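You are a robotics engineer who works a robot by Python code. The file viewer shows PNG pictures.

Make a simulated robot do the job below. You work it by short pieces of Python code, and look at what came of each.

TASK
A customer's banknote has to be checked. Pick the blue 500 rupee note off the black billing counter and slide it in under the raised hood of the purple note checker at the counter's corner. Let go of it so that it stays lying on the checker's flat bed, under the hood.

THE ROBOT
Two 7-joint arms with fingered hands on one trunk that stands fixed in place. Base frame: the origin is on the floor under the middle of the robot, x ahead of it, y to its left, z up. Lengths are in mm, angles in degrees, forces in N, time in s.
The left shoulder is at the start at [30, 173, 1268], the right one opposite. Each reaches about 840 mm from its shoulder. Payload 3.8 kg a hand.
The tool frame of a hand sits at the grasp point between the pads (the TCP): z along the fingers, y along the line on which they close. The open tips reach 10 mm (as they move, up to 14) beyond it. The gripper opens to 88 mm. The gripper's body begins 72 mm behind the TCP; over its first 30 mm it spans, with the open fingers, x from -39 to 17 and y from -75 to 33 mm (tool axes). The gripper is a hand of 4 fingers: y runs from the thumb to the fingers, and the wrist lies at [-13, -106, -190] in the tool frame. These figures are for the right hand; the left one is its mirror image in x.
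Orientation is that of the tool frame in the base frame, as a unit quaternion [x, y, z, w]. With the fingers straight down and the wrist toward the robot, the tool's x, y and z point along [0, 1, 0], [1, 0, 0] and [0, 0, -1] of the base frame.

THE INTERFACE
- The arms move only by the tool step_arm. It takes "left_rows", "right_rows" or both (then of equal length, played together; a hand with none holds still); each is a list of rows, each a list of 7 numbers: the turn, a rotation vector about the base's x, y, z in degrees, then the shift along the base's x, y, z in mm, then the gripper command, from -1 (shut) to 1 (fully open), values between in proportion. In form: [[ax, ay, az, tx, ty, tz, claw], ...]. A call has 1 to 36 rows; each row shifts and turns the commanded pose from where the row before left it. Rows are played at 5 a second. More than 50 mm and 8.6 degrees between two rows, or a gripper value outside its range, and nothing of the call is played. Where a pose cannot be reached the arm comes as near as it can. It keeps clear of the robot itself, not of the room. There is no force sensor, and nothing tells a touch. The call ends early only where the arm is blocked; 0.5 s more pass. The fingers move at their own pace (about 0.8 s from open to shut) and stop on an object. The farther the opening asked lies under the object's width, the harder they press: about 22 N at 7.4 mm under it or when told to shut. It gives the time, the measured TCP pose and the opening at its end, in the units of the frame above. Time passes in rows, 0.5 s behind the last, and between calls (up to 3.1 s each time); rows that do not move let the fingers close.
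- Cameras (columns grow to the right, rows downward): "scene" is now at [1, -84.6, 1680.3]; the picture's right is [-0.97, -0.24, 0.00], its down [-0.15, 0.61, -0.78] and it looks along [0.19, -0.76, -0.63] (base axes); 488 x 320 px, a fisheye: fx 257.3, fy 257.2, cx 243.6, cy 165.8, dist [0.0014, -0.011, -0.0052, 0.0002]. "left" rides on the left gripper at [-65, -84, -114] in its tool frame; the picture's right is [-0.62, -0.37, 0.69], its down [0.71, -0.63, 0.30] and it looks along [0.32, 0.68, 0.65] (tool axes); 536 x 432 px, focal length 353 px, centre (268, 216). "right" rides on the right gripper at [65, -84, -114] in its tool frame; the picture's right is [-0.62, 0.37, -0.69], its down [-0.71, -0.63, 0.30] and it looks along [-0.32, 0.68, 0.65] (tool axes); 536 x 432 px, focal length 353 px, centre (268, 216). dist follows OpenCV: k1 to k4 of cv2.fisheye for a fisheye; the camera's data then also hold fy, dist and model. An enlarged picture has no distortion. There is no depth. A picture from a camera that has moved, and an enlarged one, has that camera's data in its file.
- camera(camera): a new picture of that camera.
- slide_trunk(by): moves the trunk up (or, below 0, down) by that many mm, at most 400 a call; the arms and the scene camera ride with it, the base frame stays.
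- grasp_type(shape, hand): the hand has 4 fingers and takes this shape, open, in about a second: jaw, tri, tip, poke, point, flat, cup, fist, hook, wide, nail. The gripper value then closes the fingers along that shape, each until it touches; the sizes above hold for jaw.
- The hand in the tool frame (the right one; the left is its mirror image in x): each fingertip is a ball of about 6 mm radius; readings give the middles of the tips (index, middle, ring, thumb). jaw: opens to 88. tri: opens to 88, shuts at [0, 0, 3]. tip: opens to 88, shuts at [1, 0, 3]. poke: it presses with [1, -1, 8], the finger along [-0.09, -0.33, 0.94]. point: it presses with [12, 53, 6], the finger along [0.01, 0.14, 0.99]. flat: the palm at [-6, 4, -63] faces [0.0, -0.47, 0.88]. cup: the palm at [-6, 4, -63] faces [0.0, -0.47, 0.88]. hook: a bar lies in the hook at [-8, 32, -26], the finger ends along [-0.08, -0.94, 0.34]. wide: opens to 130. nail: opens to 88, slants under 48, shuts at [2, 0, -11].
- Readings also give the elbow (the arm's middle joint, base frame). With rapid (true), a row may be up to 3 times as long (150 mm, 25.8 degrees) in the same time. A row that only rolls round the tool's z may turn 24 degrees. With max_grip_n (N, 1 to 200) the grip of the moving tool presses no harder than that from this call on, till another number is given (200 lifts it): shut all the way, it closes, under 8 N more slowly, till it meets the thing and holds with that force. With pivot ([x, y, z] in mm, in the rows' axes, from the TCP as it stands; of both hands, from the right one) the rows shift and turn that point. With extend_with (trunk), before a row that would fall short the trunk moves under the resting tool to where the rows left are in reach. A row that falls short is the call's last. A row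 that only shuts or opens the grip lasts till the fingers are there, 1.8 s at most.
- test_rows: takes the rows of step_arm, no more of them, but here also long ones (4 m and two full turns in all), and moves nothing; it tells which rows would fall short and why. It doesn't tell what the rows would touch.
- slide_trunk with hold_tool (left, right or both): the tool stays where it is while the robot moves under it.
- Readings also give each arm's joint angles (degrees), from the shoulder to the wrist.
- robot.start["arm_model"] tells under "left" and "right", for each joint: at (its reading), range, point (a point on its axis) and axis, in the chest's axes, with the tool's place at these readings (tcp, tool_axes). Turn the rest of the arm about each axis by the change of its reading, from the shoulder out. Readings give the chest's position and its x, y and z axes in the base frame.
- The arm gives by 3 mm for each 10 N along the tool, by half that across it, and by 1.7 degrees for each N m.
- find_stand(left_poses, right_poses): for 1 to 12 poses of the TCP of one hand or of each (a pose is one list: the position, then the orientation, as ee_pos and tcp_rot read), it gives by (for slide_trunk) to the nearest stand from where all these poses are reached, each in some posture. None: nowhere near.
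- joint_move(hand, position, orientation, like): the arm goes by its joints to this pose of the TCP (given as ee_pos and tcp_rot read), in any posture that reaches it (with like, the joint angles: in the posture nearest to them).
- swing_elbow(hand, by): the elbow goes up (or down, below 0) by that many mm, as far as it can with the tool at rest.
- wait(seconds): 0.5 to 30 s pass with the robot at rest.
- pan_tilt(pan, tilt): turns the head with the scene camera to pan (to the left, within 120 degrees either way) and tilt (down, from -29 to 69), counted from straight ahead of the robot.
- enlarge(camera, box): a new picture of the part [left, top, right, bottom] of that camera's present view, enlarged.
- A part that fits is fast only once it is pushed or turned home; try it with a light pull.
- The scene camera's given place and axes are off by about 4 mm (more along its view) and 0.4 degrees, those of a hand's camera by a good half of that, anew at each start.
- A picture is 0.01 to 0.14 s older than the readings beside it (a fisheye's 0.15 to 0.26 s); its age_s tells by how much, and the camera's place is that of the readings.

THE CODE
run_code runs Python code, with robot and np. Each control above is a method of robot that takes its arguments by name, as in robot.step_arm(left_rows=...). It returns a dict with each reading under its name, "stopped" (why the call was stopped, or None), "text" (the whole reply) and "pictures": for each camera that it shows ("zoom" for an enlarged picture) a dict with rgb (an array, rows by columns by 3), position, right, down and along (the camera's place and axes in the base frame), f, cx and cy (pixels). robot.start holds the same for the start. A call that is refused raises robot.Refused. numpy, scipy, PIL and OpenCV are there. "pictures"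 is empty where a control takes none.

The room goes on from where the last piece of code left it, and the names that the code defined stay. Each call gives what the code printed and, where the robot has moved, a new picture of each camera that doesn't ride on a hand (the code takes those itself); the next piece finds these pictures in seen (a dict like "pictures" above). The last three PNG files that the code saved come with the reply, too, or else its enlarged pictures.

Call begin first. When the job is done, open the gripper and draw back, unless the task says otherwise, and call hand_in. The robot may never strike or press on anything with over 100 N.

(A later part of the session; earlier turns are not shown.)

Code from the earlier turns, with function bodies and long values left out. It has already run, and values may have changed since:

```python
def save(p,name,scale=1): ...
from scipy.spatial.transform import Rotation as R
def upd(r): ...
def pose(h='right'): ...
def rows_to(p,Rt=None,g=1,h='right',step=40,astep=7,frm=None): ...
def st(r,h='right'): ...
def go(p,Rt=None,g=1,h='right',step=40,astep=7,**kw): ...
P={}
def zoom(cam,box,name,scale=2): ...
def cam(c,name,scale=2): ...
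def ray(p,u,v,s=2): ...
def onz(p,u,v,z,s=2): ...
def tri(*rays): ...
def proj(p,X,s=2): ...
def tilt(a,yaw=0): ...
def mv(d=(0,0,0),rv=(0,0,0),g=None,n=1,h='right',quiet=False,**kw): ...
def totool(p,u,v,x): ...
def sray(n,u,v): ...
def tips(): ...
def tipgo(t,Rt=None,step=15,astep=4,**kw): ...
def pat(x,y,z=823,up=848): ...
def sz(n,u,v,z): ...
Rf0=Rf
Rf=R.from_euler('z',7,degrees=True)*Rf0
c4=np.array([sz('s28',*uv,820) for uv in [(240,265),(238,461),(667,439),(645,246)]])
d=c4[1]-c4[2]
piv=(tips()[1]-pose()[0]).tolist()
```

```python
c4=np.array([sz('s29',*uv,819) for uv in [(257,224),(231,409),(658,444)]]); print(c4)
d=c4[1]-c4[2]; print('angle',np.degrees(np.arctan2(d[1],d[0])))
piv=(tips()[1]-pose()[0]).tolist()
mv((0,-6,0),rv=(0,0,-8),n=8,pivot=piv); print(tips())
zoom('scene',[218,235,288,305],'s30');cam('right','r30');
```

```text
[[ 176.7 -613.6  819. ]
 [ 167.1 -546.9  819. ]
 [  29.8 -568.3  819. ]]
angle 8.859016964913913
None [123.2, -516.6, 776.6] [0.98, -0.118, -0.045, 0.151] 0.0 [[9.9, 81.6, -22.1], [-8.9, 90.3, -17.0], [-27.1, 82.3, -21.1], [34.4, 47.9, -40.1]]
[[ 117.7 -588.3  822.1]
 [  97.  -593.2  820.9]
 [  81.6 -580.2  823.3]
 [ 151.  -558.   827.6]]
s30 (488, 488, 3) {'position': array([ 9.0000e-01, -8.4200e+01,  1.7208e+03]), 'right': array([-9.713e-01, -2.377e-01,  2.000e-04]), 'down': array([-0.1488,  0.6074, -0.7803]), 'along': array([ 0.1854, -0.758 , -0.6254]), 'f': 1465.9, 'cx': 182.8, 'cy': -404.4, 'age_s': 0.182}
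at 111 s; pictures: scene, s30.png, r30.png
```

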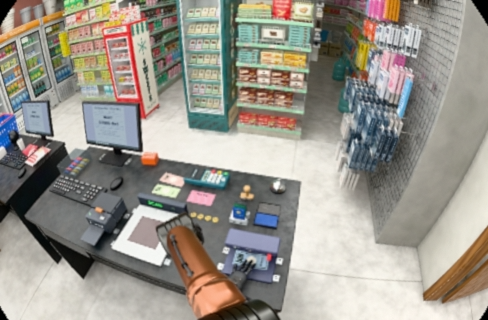

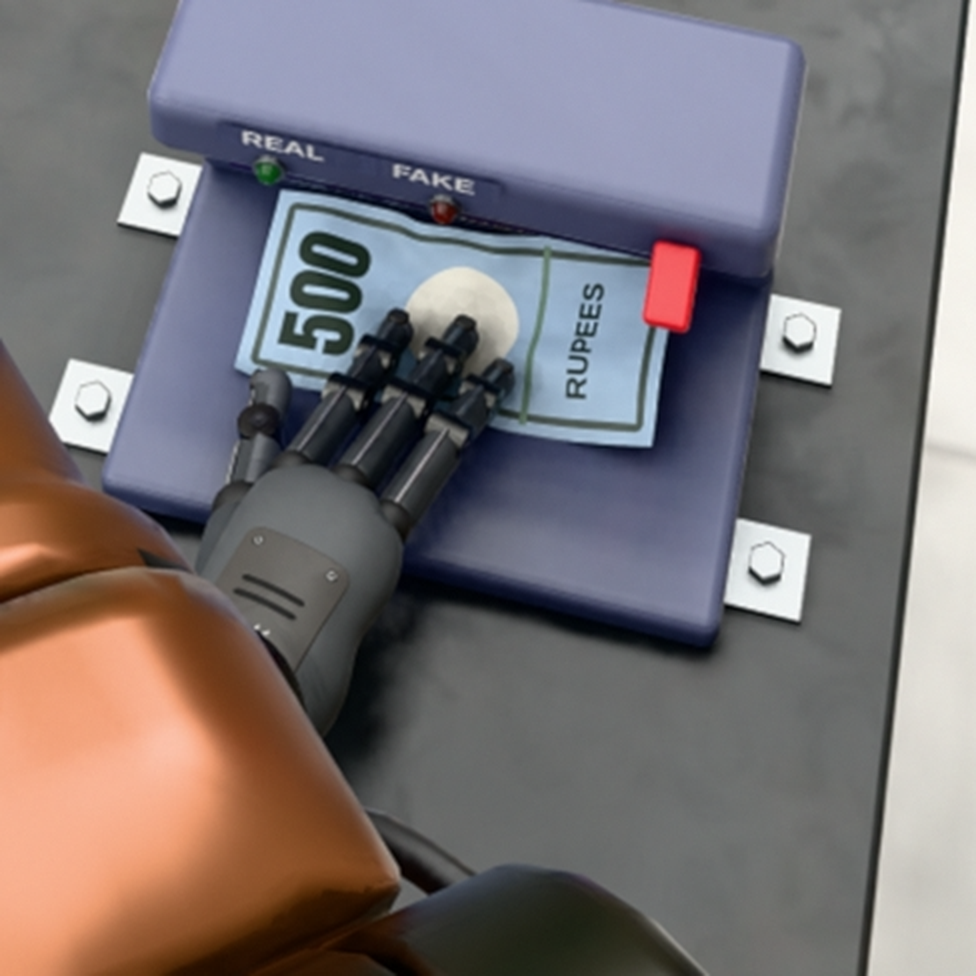

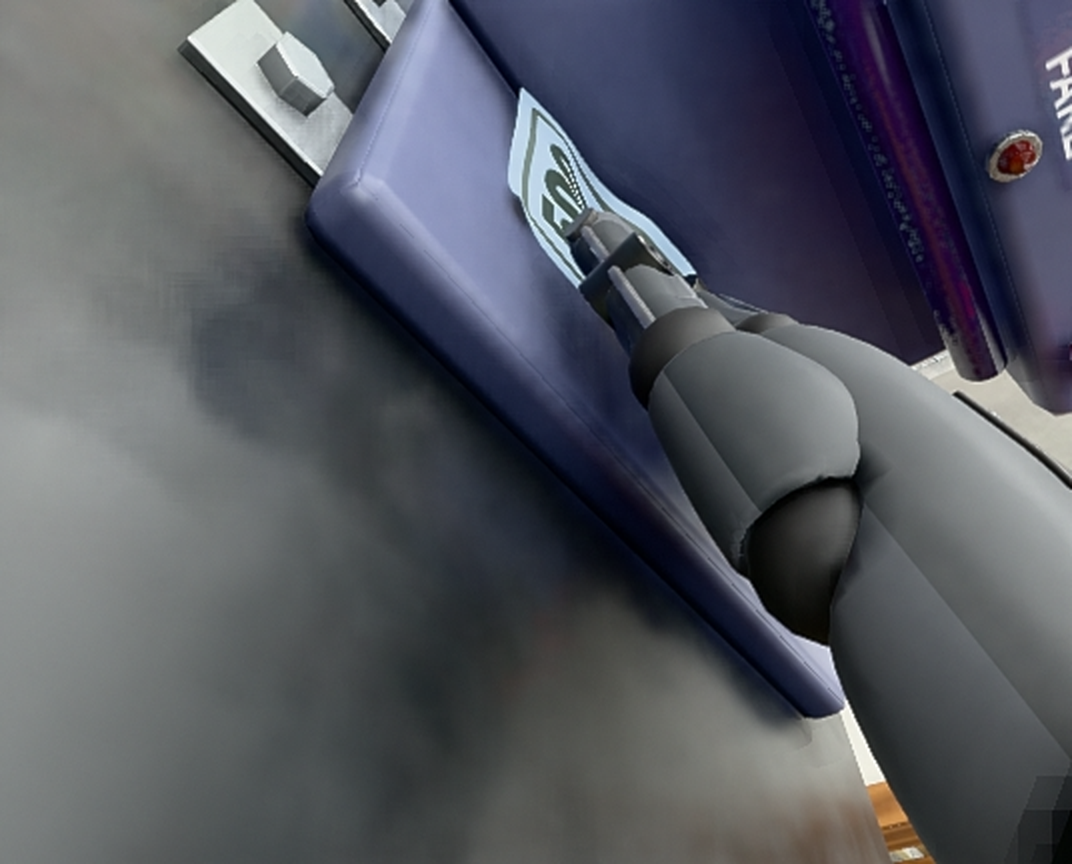

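```python
c4=np.array([sz('s30',*uv,819) for uv in [(281,191),(235,368),(652,447)]]); print(c4)
piv=(tips()[1]-pose()[0]).tolist()
mv((0,-2,0),rv=(0,0,-2),n=3,pivot=piv); print(tips())
mv((0,0,12),n=6); mv((0,0,20),n=3)
Rf=Rf0
tipgo([85,-515,865],step=15)
cam('right','r31')
zoom('scene',[218,235,288,305],'s31');
```

```text
[[ 172.  -627.9  819. ]
 [ 169.7 -560.9  819. ]
 [  31.4 -566.8  819. ]]
None [126.1, -519.2, 776.6] [0.978, -0.135, -0.05, 0.153] 0.0 [[9.9, 81.6, -22.1], [-8.9, 89.3, -17.4], [-27.1, 82.3, -21.1], [34.4, 47.9, -40.1]]
[[ 118.4 -590.5  822.5]
 [  97.8 -593.6  821.5]
 [  82.6 -581.1  823.9]
 [ 152.7 -561.3  827.7]]
None [125.6, -519.5, 789.0] [0.978, -0.134, -0.048, 0.151] 0.0 [[9.9, 81.6, -22.1], [-8.9, 89.3, -17.4], [-27.1, 82.3, -21.1], [34.4, 47.9, -40.1]]
None [125.5, -520.5, 809.4] [0.978, -0.134, -0.048, 0.151] 0.0 [[9.9, 81.6, -22.1], [-8.9, 89.3, -17.4], [-27.1, 82.3, -21.1], [34.4, 47.9, -40.1]]
None [92.8, -434.7, 820.3] [43.0, 90.5, -22.5, 123.2, 35.1, -85.4, 36.1] tips [[105.1, -505.6, 865.7], [86.2, -514.4, 864.6], [68.1, -506.6, 867.0], [129.9, -468.0, 871.3]]
s31 (488, 488, 3) {'position': array([ 9.0000e-01, -8.4400e+01,  1.7206e+03]), 'right': array([-9.713e-01, -2.378e-01,  1.000e-04]), 'down': array([-0.1488,  0.6075, -0.7802]), 'along': array([ 0.1855, -0.7579, -0.6255]), 'f': 1465.9, 'cx': 182.8, 'cy': -404.4, 'age_s': 0.183}
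at 117 s; pictures: scene, r31.png, s31.png
```

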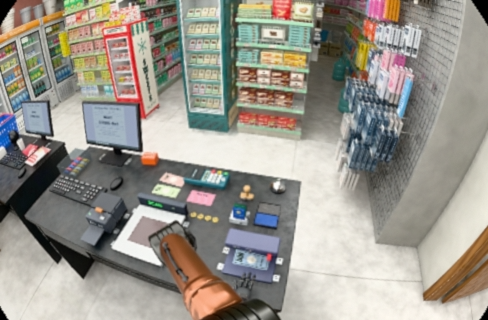

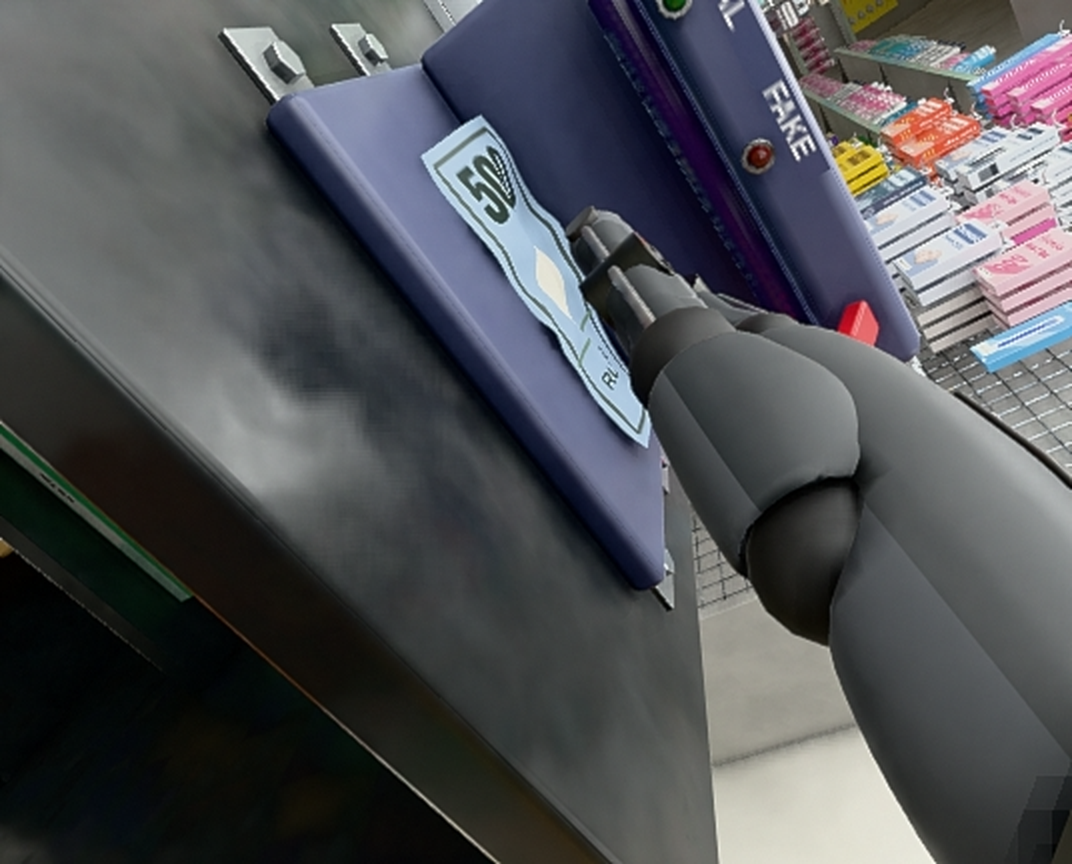

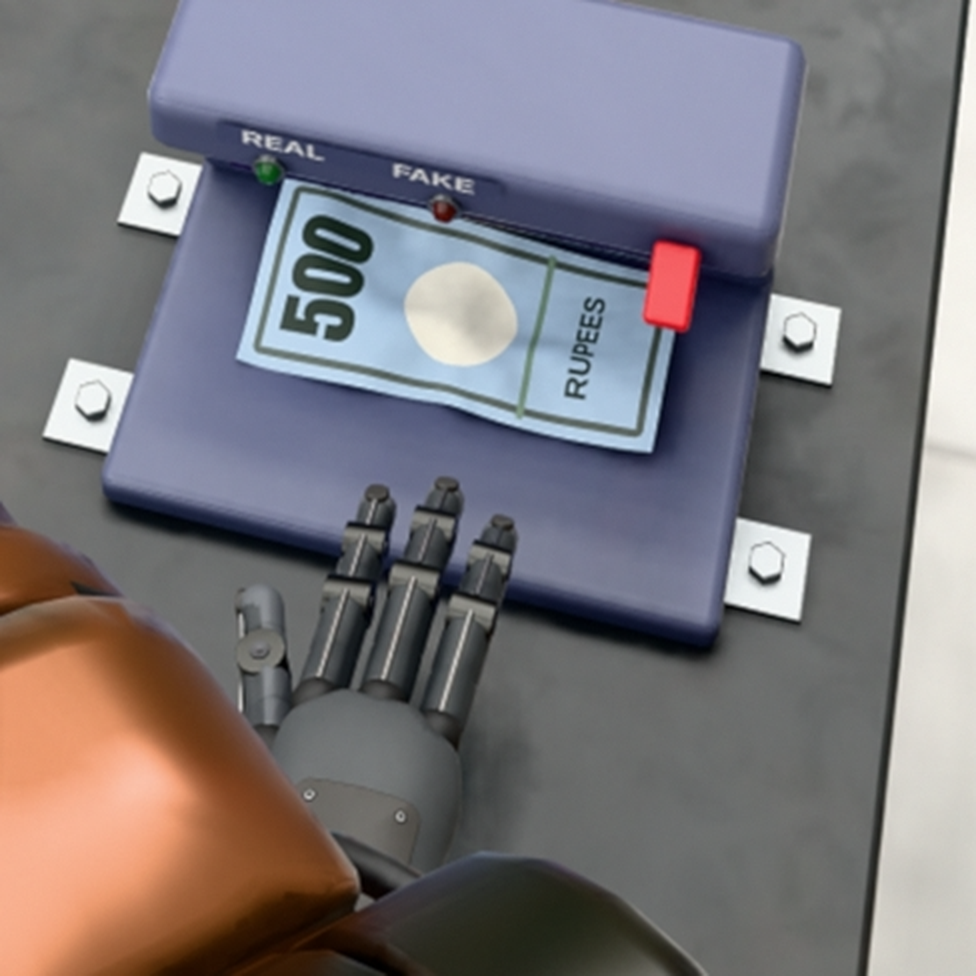

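```python
print('nearL',tri(sray('s31',237,358),ray(P['r31'],420,156)))
print('nearR',tri(sray('s31',652,452),ray(P['r31'],647,447)))
print('farL',tri(sray('s31',285,178),ray(P['r31'],481,114)))
print('greennear',tri(sray('s31',520,417),ray(P['r31'],580,362)))
tipgo([200,-480,920],step=25)
rows=rows_to([380,-280,1060],tilt(0,50))
print(robot.test_rows(right_rows=rows)['text'])
r=upd(robot.step_arm(right_rows=rows)); st(r)
r=upd(robot.grasp_type(shape='jaw',hand='right'))
rows=rows_to([420,-80,1090],tilt(0,90))
print(robot.test_rows(right_rows=rows)['text'])
r=upd(robot.step_arm(right_rows=rows,max_grip_n=200)); st(r)
r=upd(robot.slide_trunk(by=-140)); st(r)
upd(robot.wait(seconds=3))
zoom('scene',[130,135,310,315],'f1')
zoom('scene',[212,198,292,278],'f2');
```

```text
nearL (array([ 171.4, -565.9,  816.4]), [0.9, 0.9])
nearR (array([  32.5, -564.8,  821.6]), [1.7, 1.7])
farL (array([ 171.6, -628.4,  826.8]), [1.0, 1.0])
greennear (array([  76.8, -567.9,  818.6]), [2.0, 2.0])
None [205.6, -400.1, 878.7] [30.1, 76.9, -10.5, 127.9, 51.4, -80.6, 23.5] tips [[217.9, -471.0, 924.1], [199.0, -479.8, 923.0], [180.9, -472.0, 925.4], [242.7, -433.4, 929.7]]
every row is in reach
right fingertips at the last pose, as now bent (base frame): [[449.0, -326.0, 1081.0], [443.0, -345.0, 1076.0], [426.0, -355.0, 1080.0], [439.0, -286.0, 1099.0]]
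stopped None t 120.7 right [379.5, -282.7, 1058.8] [0.906, 0.422, 0.0, 0.002] w 0.0 j [8.2, 32.5, -6.6, 141.9, 41.5, -45.4, -21.0] elb [232.2, -290.2, 1533.0] chest [1.5, -0.5, 1307.7]
every row is in reach
right fingertips at the last pose, as now bent (base frame): [[472.0, -74.0, 1088.0], [473.0, -88.0, 1087.0], [476.0, -103.0, 1092.0], [377.0, -70.0, 1087.0]]
stopped None t 123.5 right [420.7, -79.0, 1090.0] [0.707, 0.707, 0.001, -0.004] w 83.2 j [-11.2, 36.6, 2.2, 136.3, 44.3, -36.6, -40.2] elb [245.8, -215.1, 1545.8] chest [1.0, -0.3, 1307.4]
stopped None t 125.7 right [420.5, -79.8, 949.6] [0.707, 0.707, 0.001, -0.004] w 83.2 j [-10.9, 36.8, 2.5, 136.3, 44.2, -36.8, -40.1] elb [248.6, -213.7, 1404.6] chest [0.0, -0.0, 1168.4]
f1 (488, 488, 3) {'position': array([ 1.1000e+00, -8.4300e+01,  1.5806e+03]), 'right': array([-9.713e-01, -2.378e-01,  3.000e-04]), 'down': array([-0.1489,  0.6074, -0.7803]), 'along': array([ 0.1854, -0.7579, -0.6254]), 'f': 578.9, 'cx': 314.3, 'cy': 74.4, 'age_s': 0.176}
f2 (488, 488, 3) {'position': array([ 1.1000e+00, -8.4300e+01,  1.5806e+03]), 'right': array([-9.713e-01, -2.378e-01,  3.000e-04]), 'down': array([-0.1489,  0.6074, -0.7803]), 'along': array([ 0.1854, -0.7579, -0.6254]), 'f': 1409.7, 'cx': 193.1, 'cy': -178.0, 'age_s': 0.176}
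at 129 s; pictures: scene, f1.png, f2.png
```

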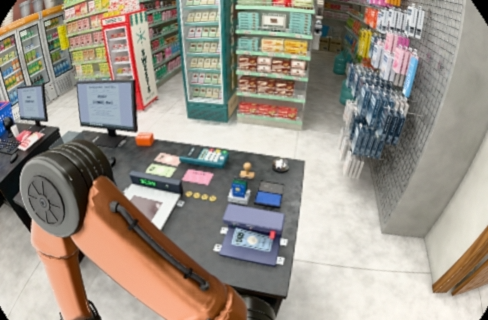

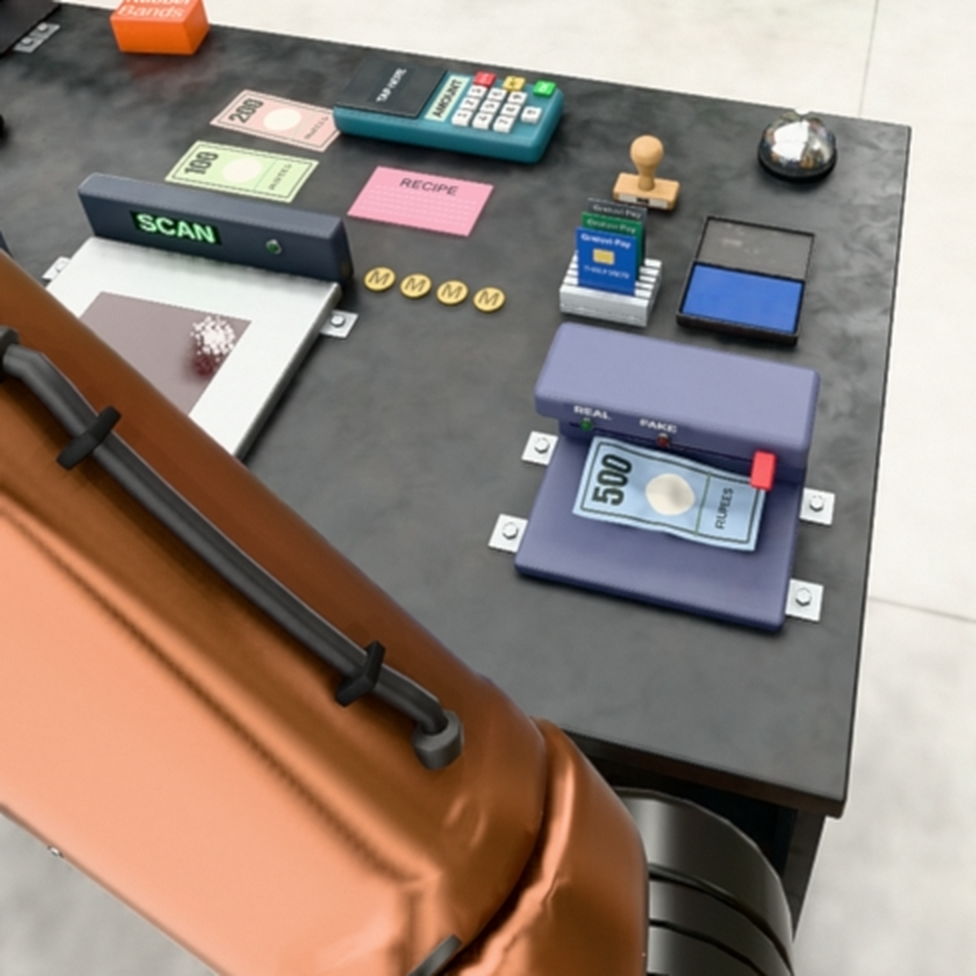

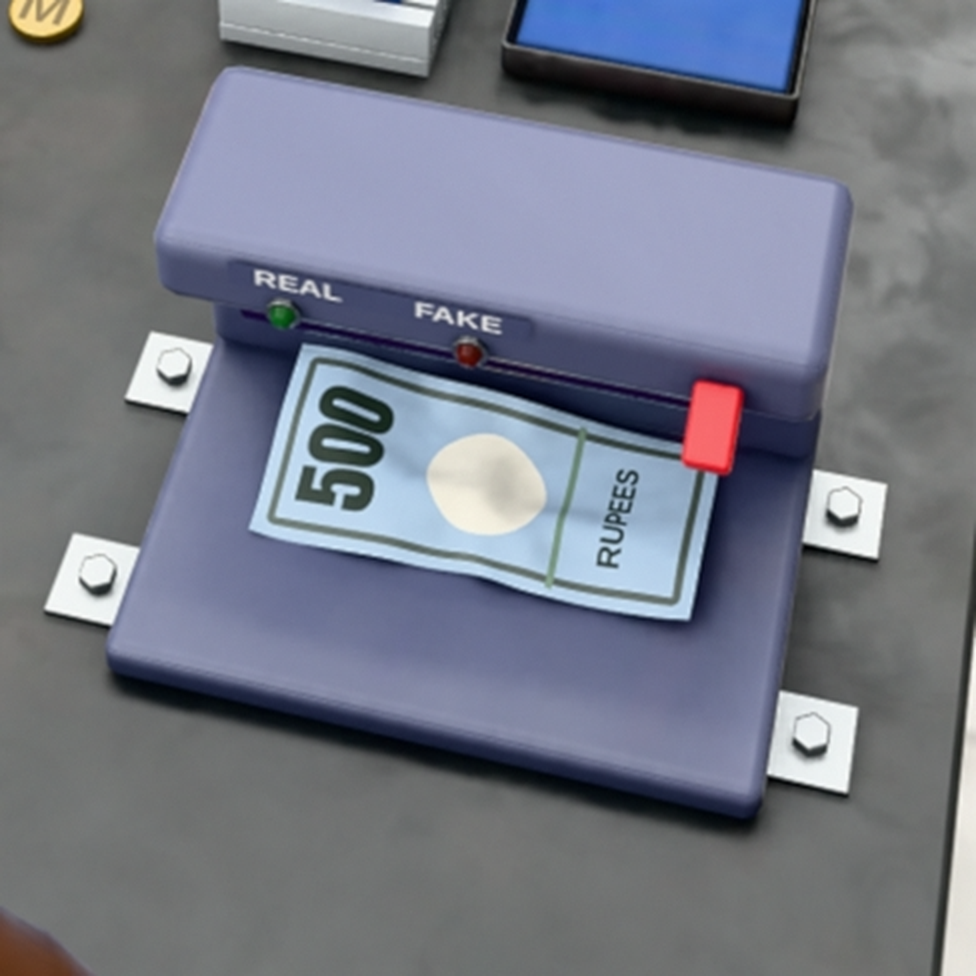

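Request:
hand_in()

```text
Handed in.
```

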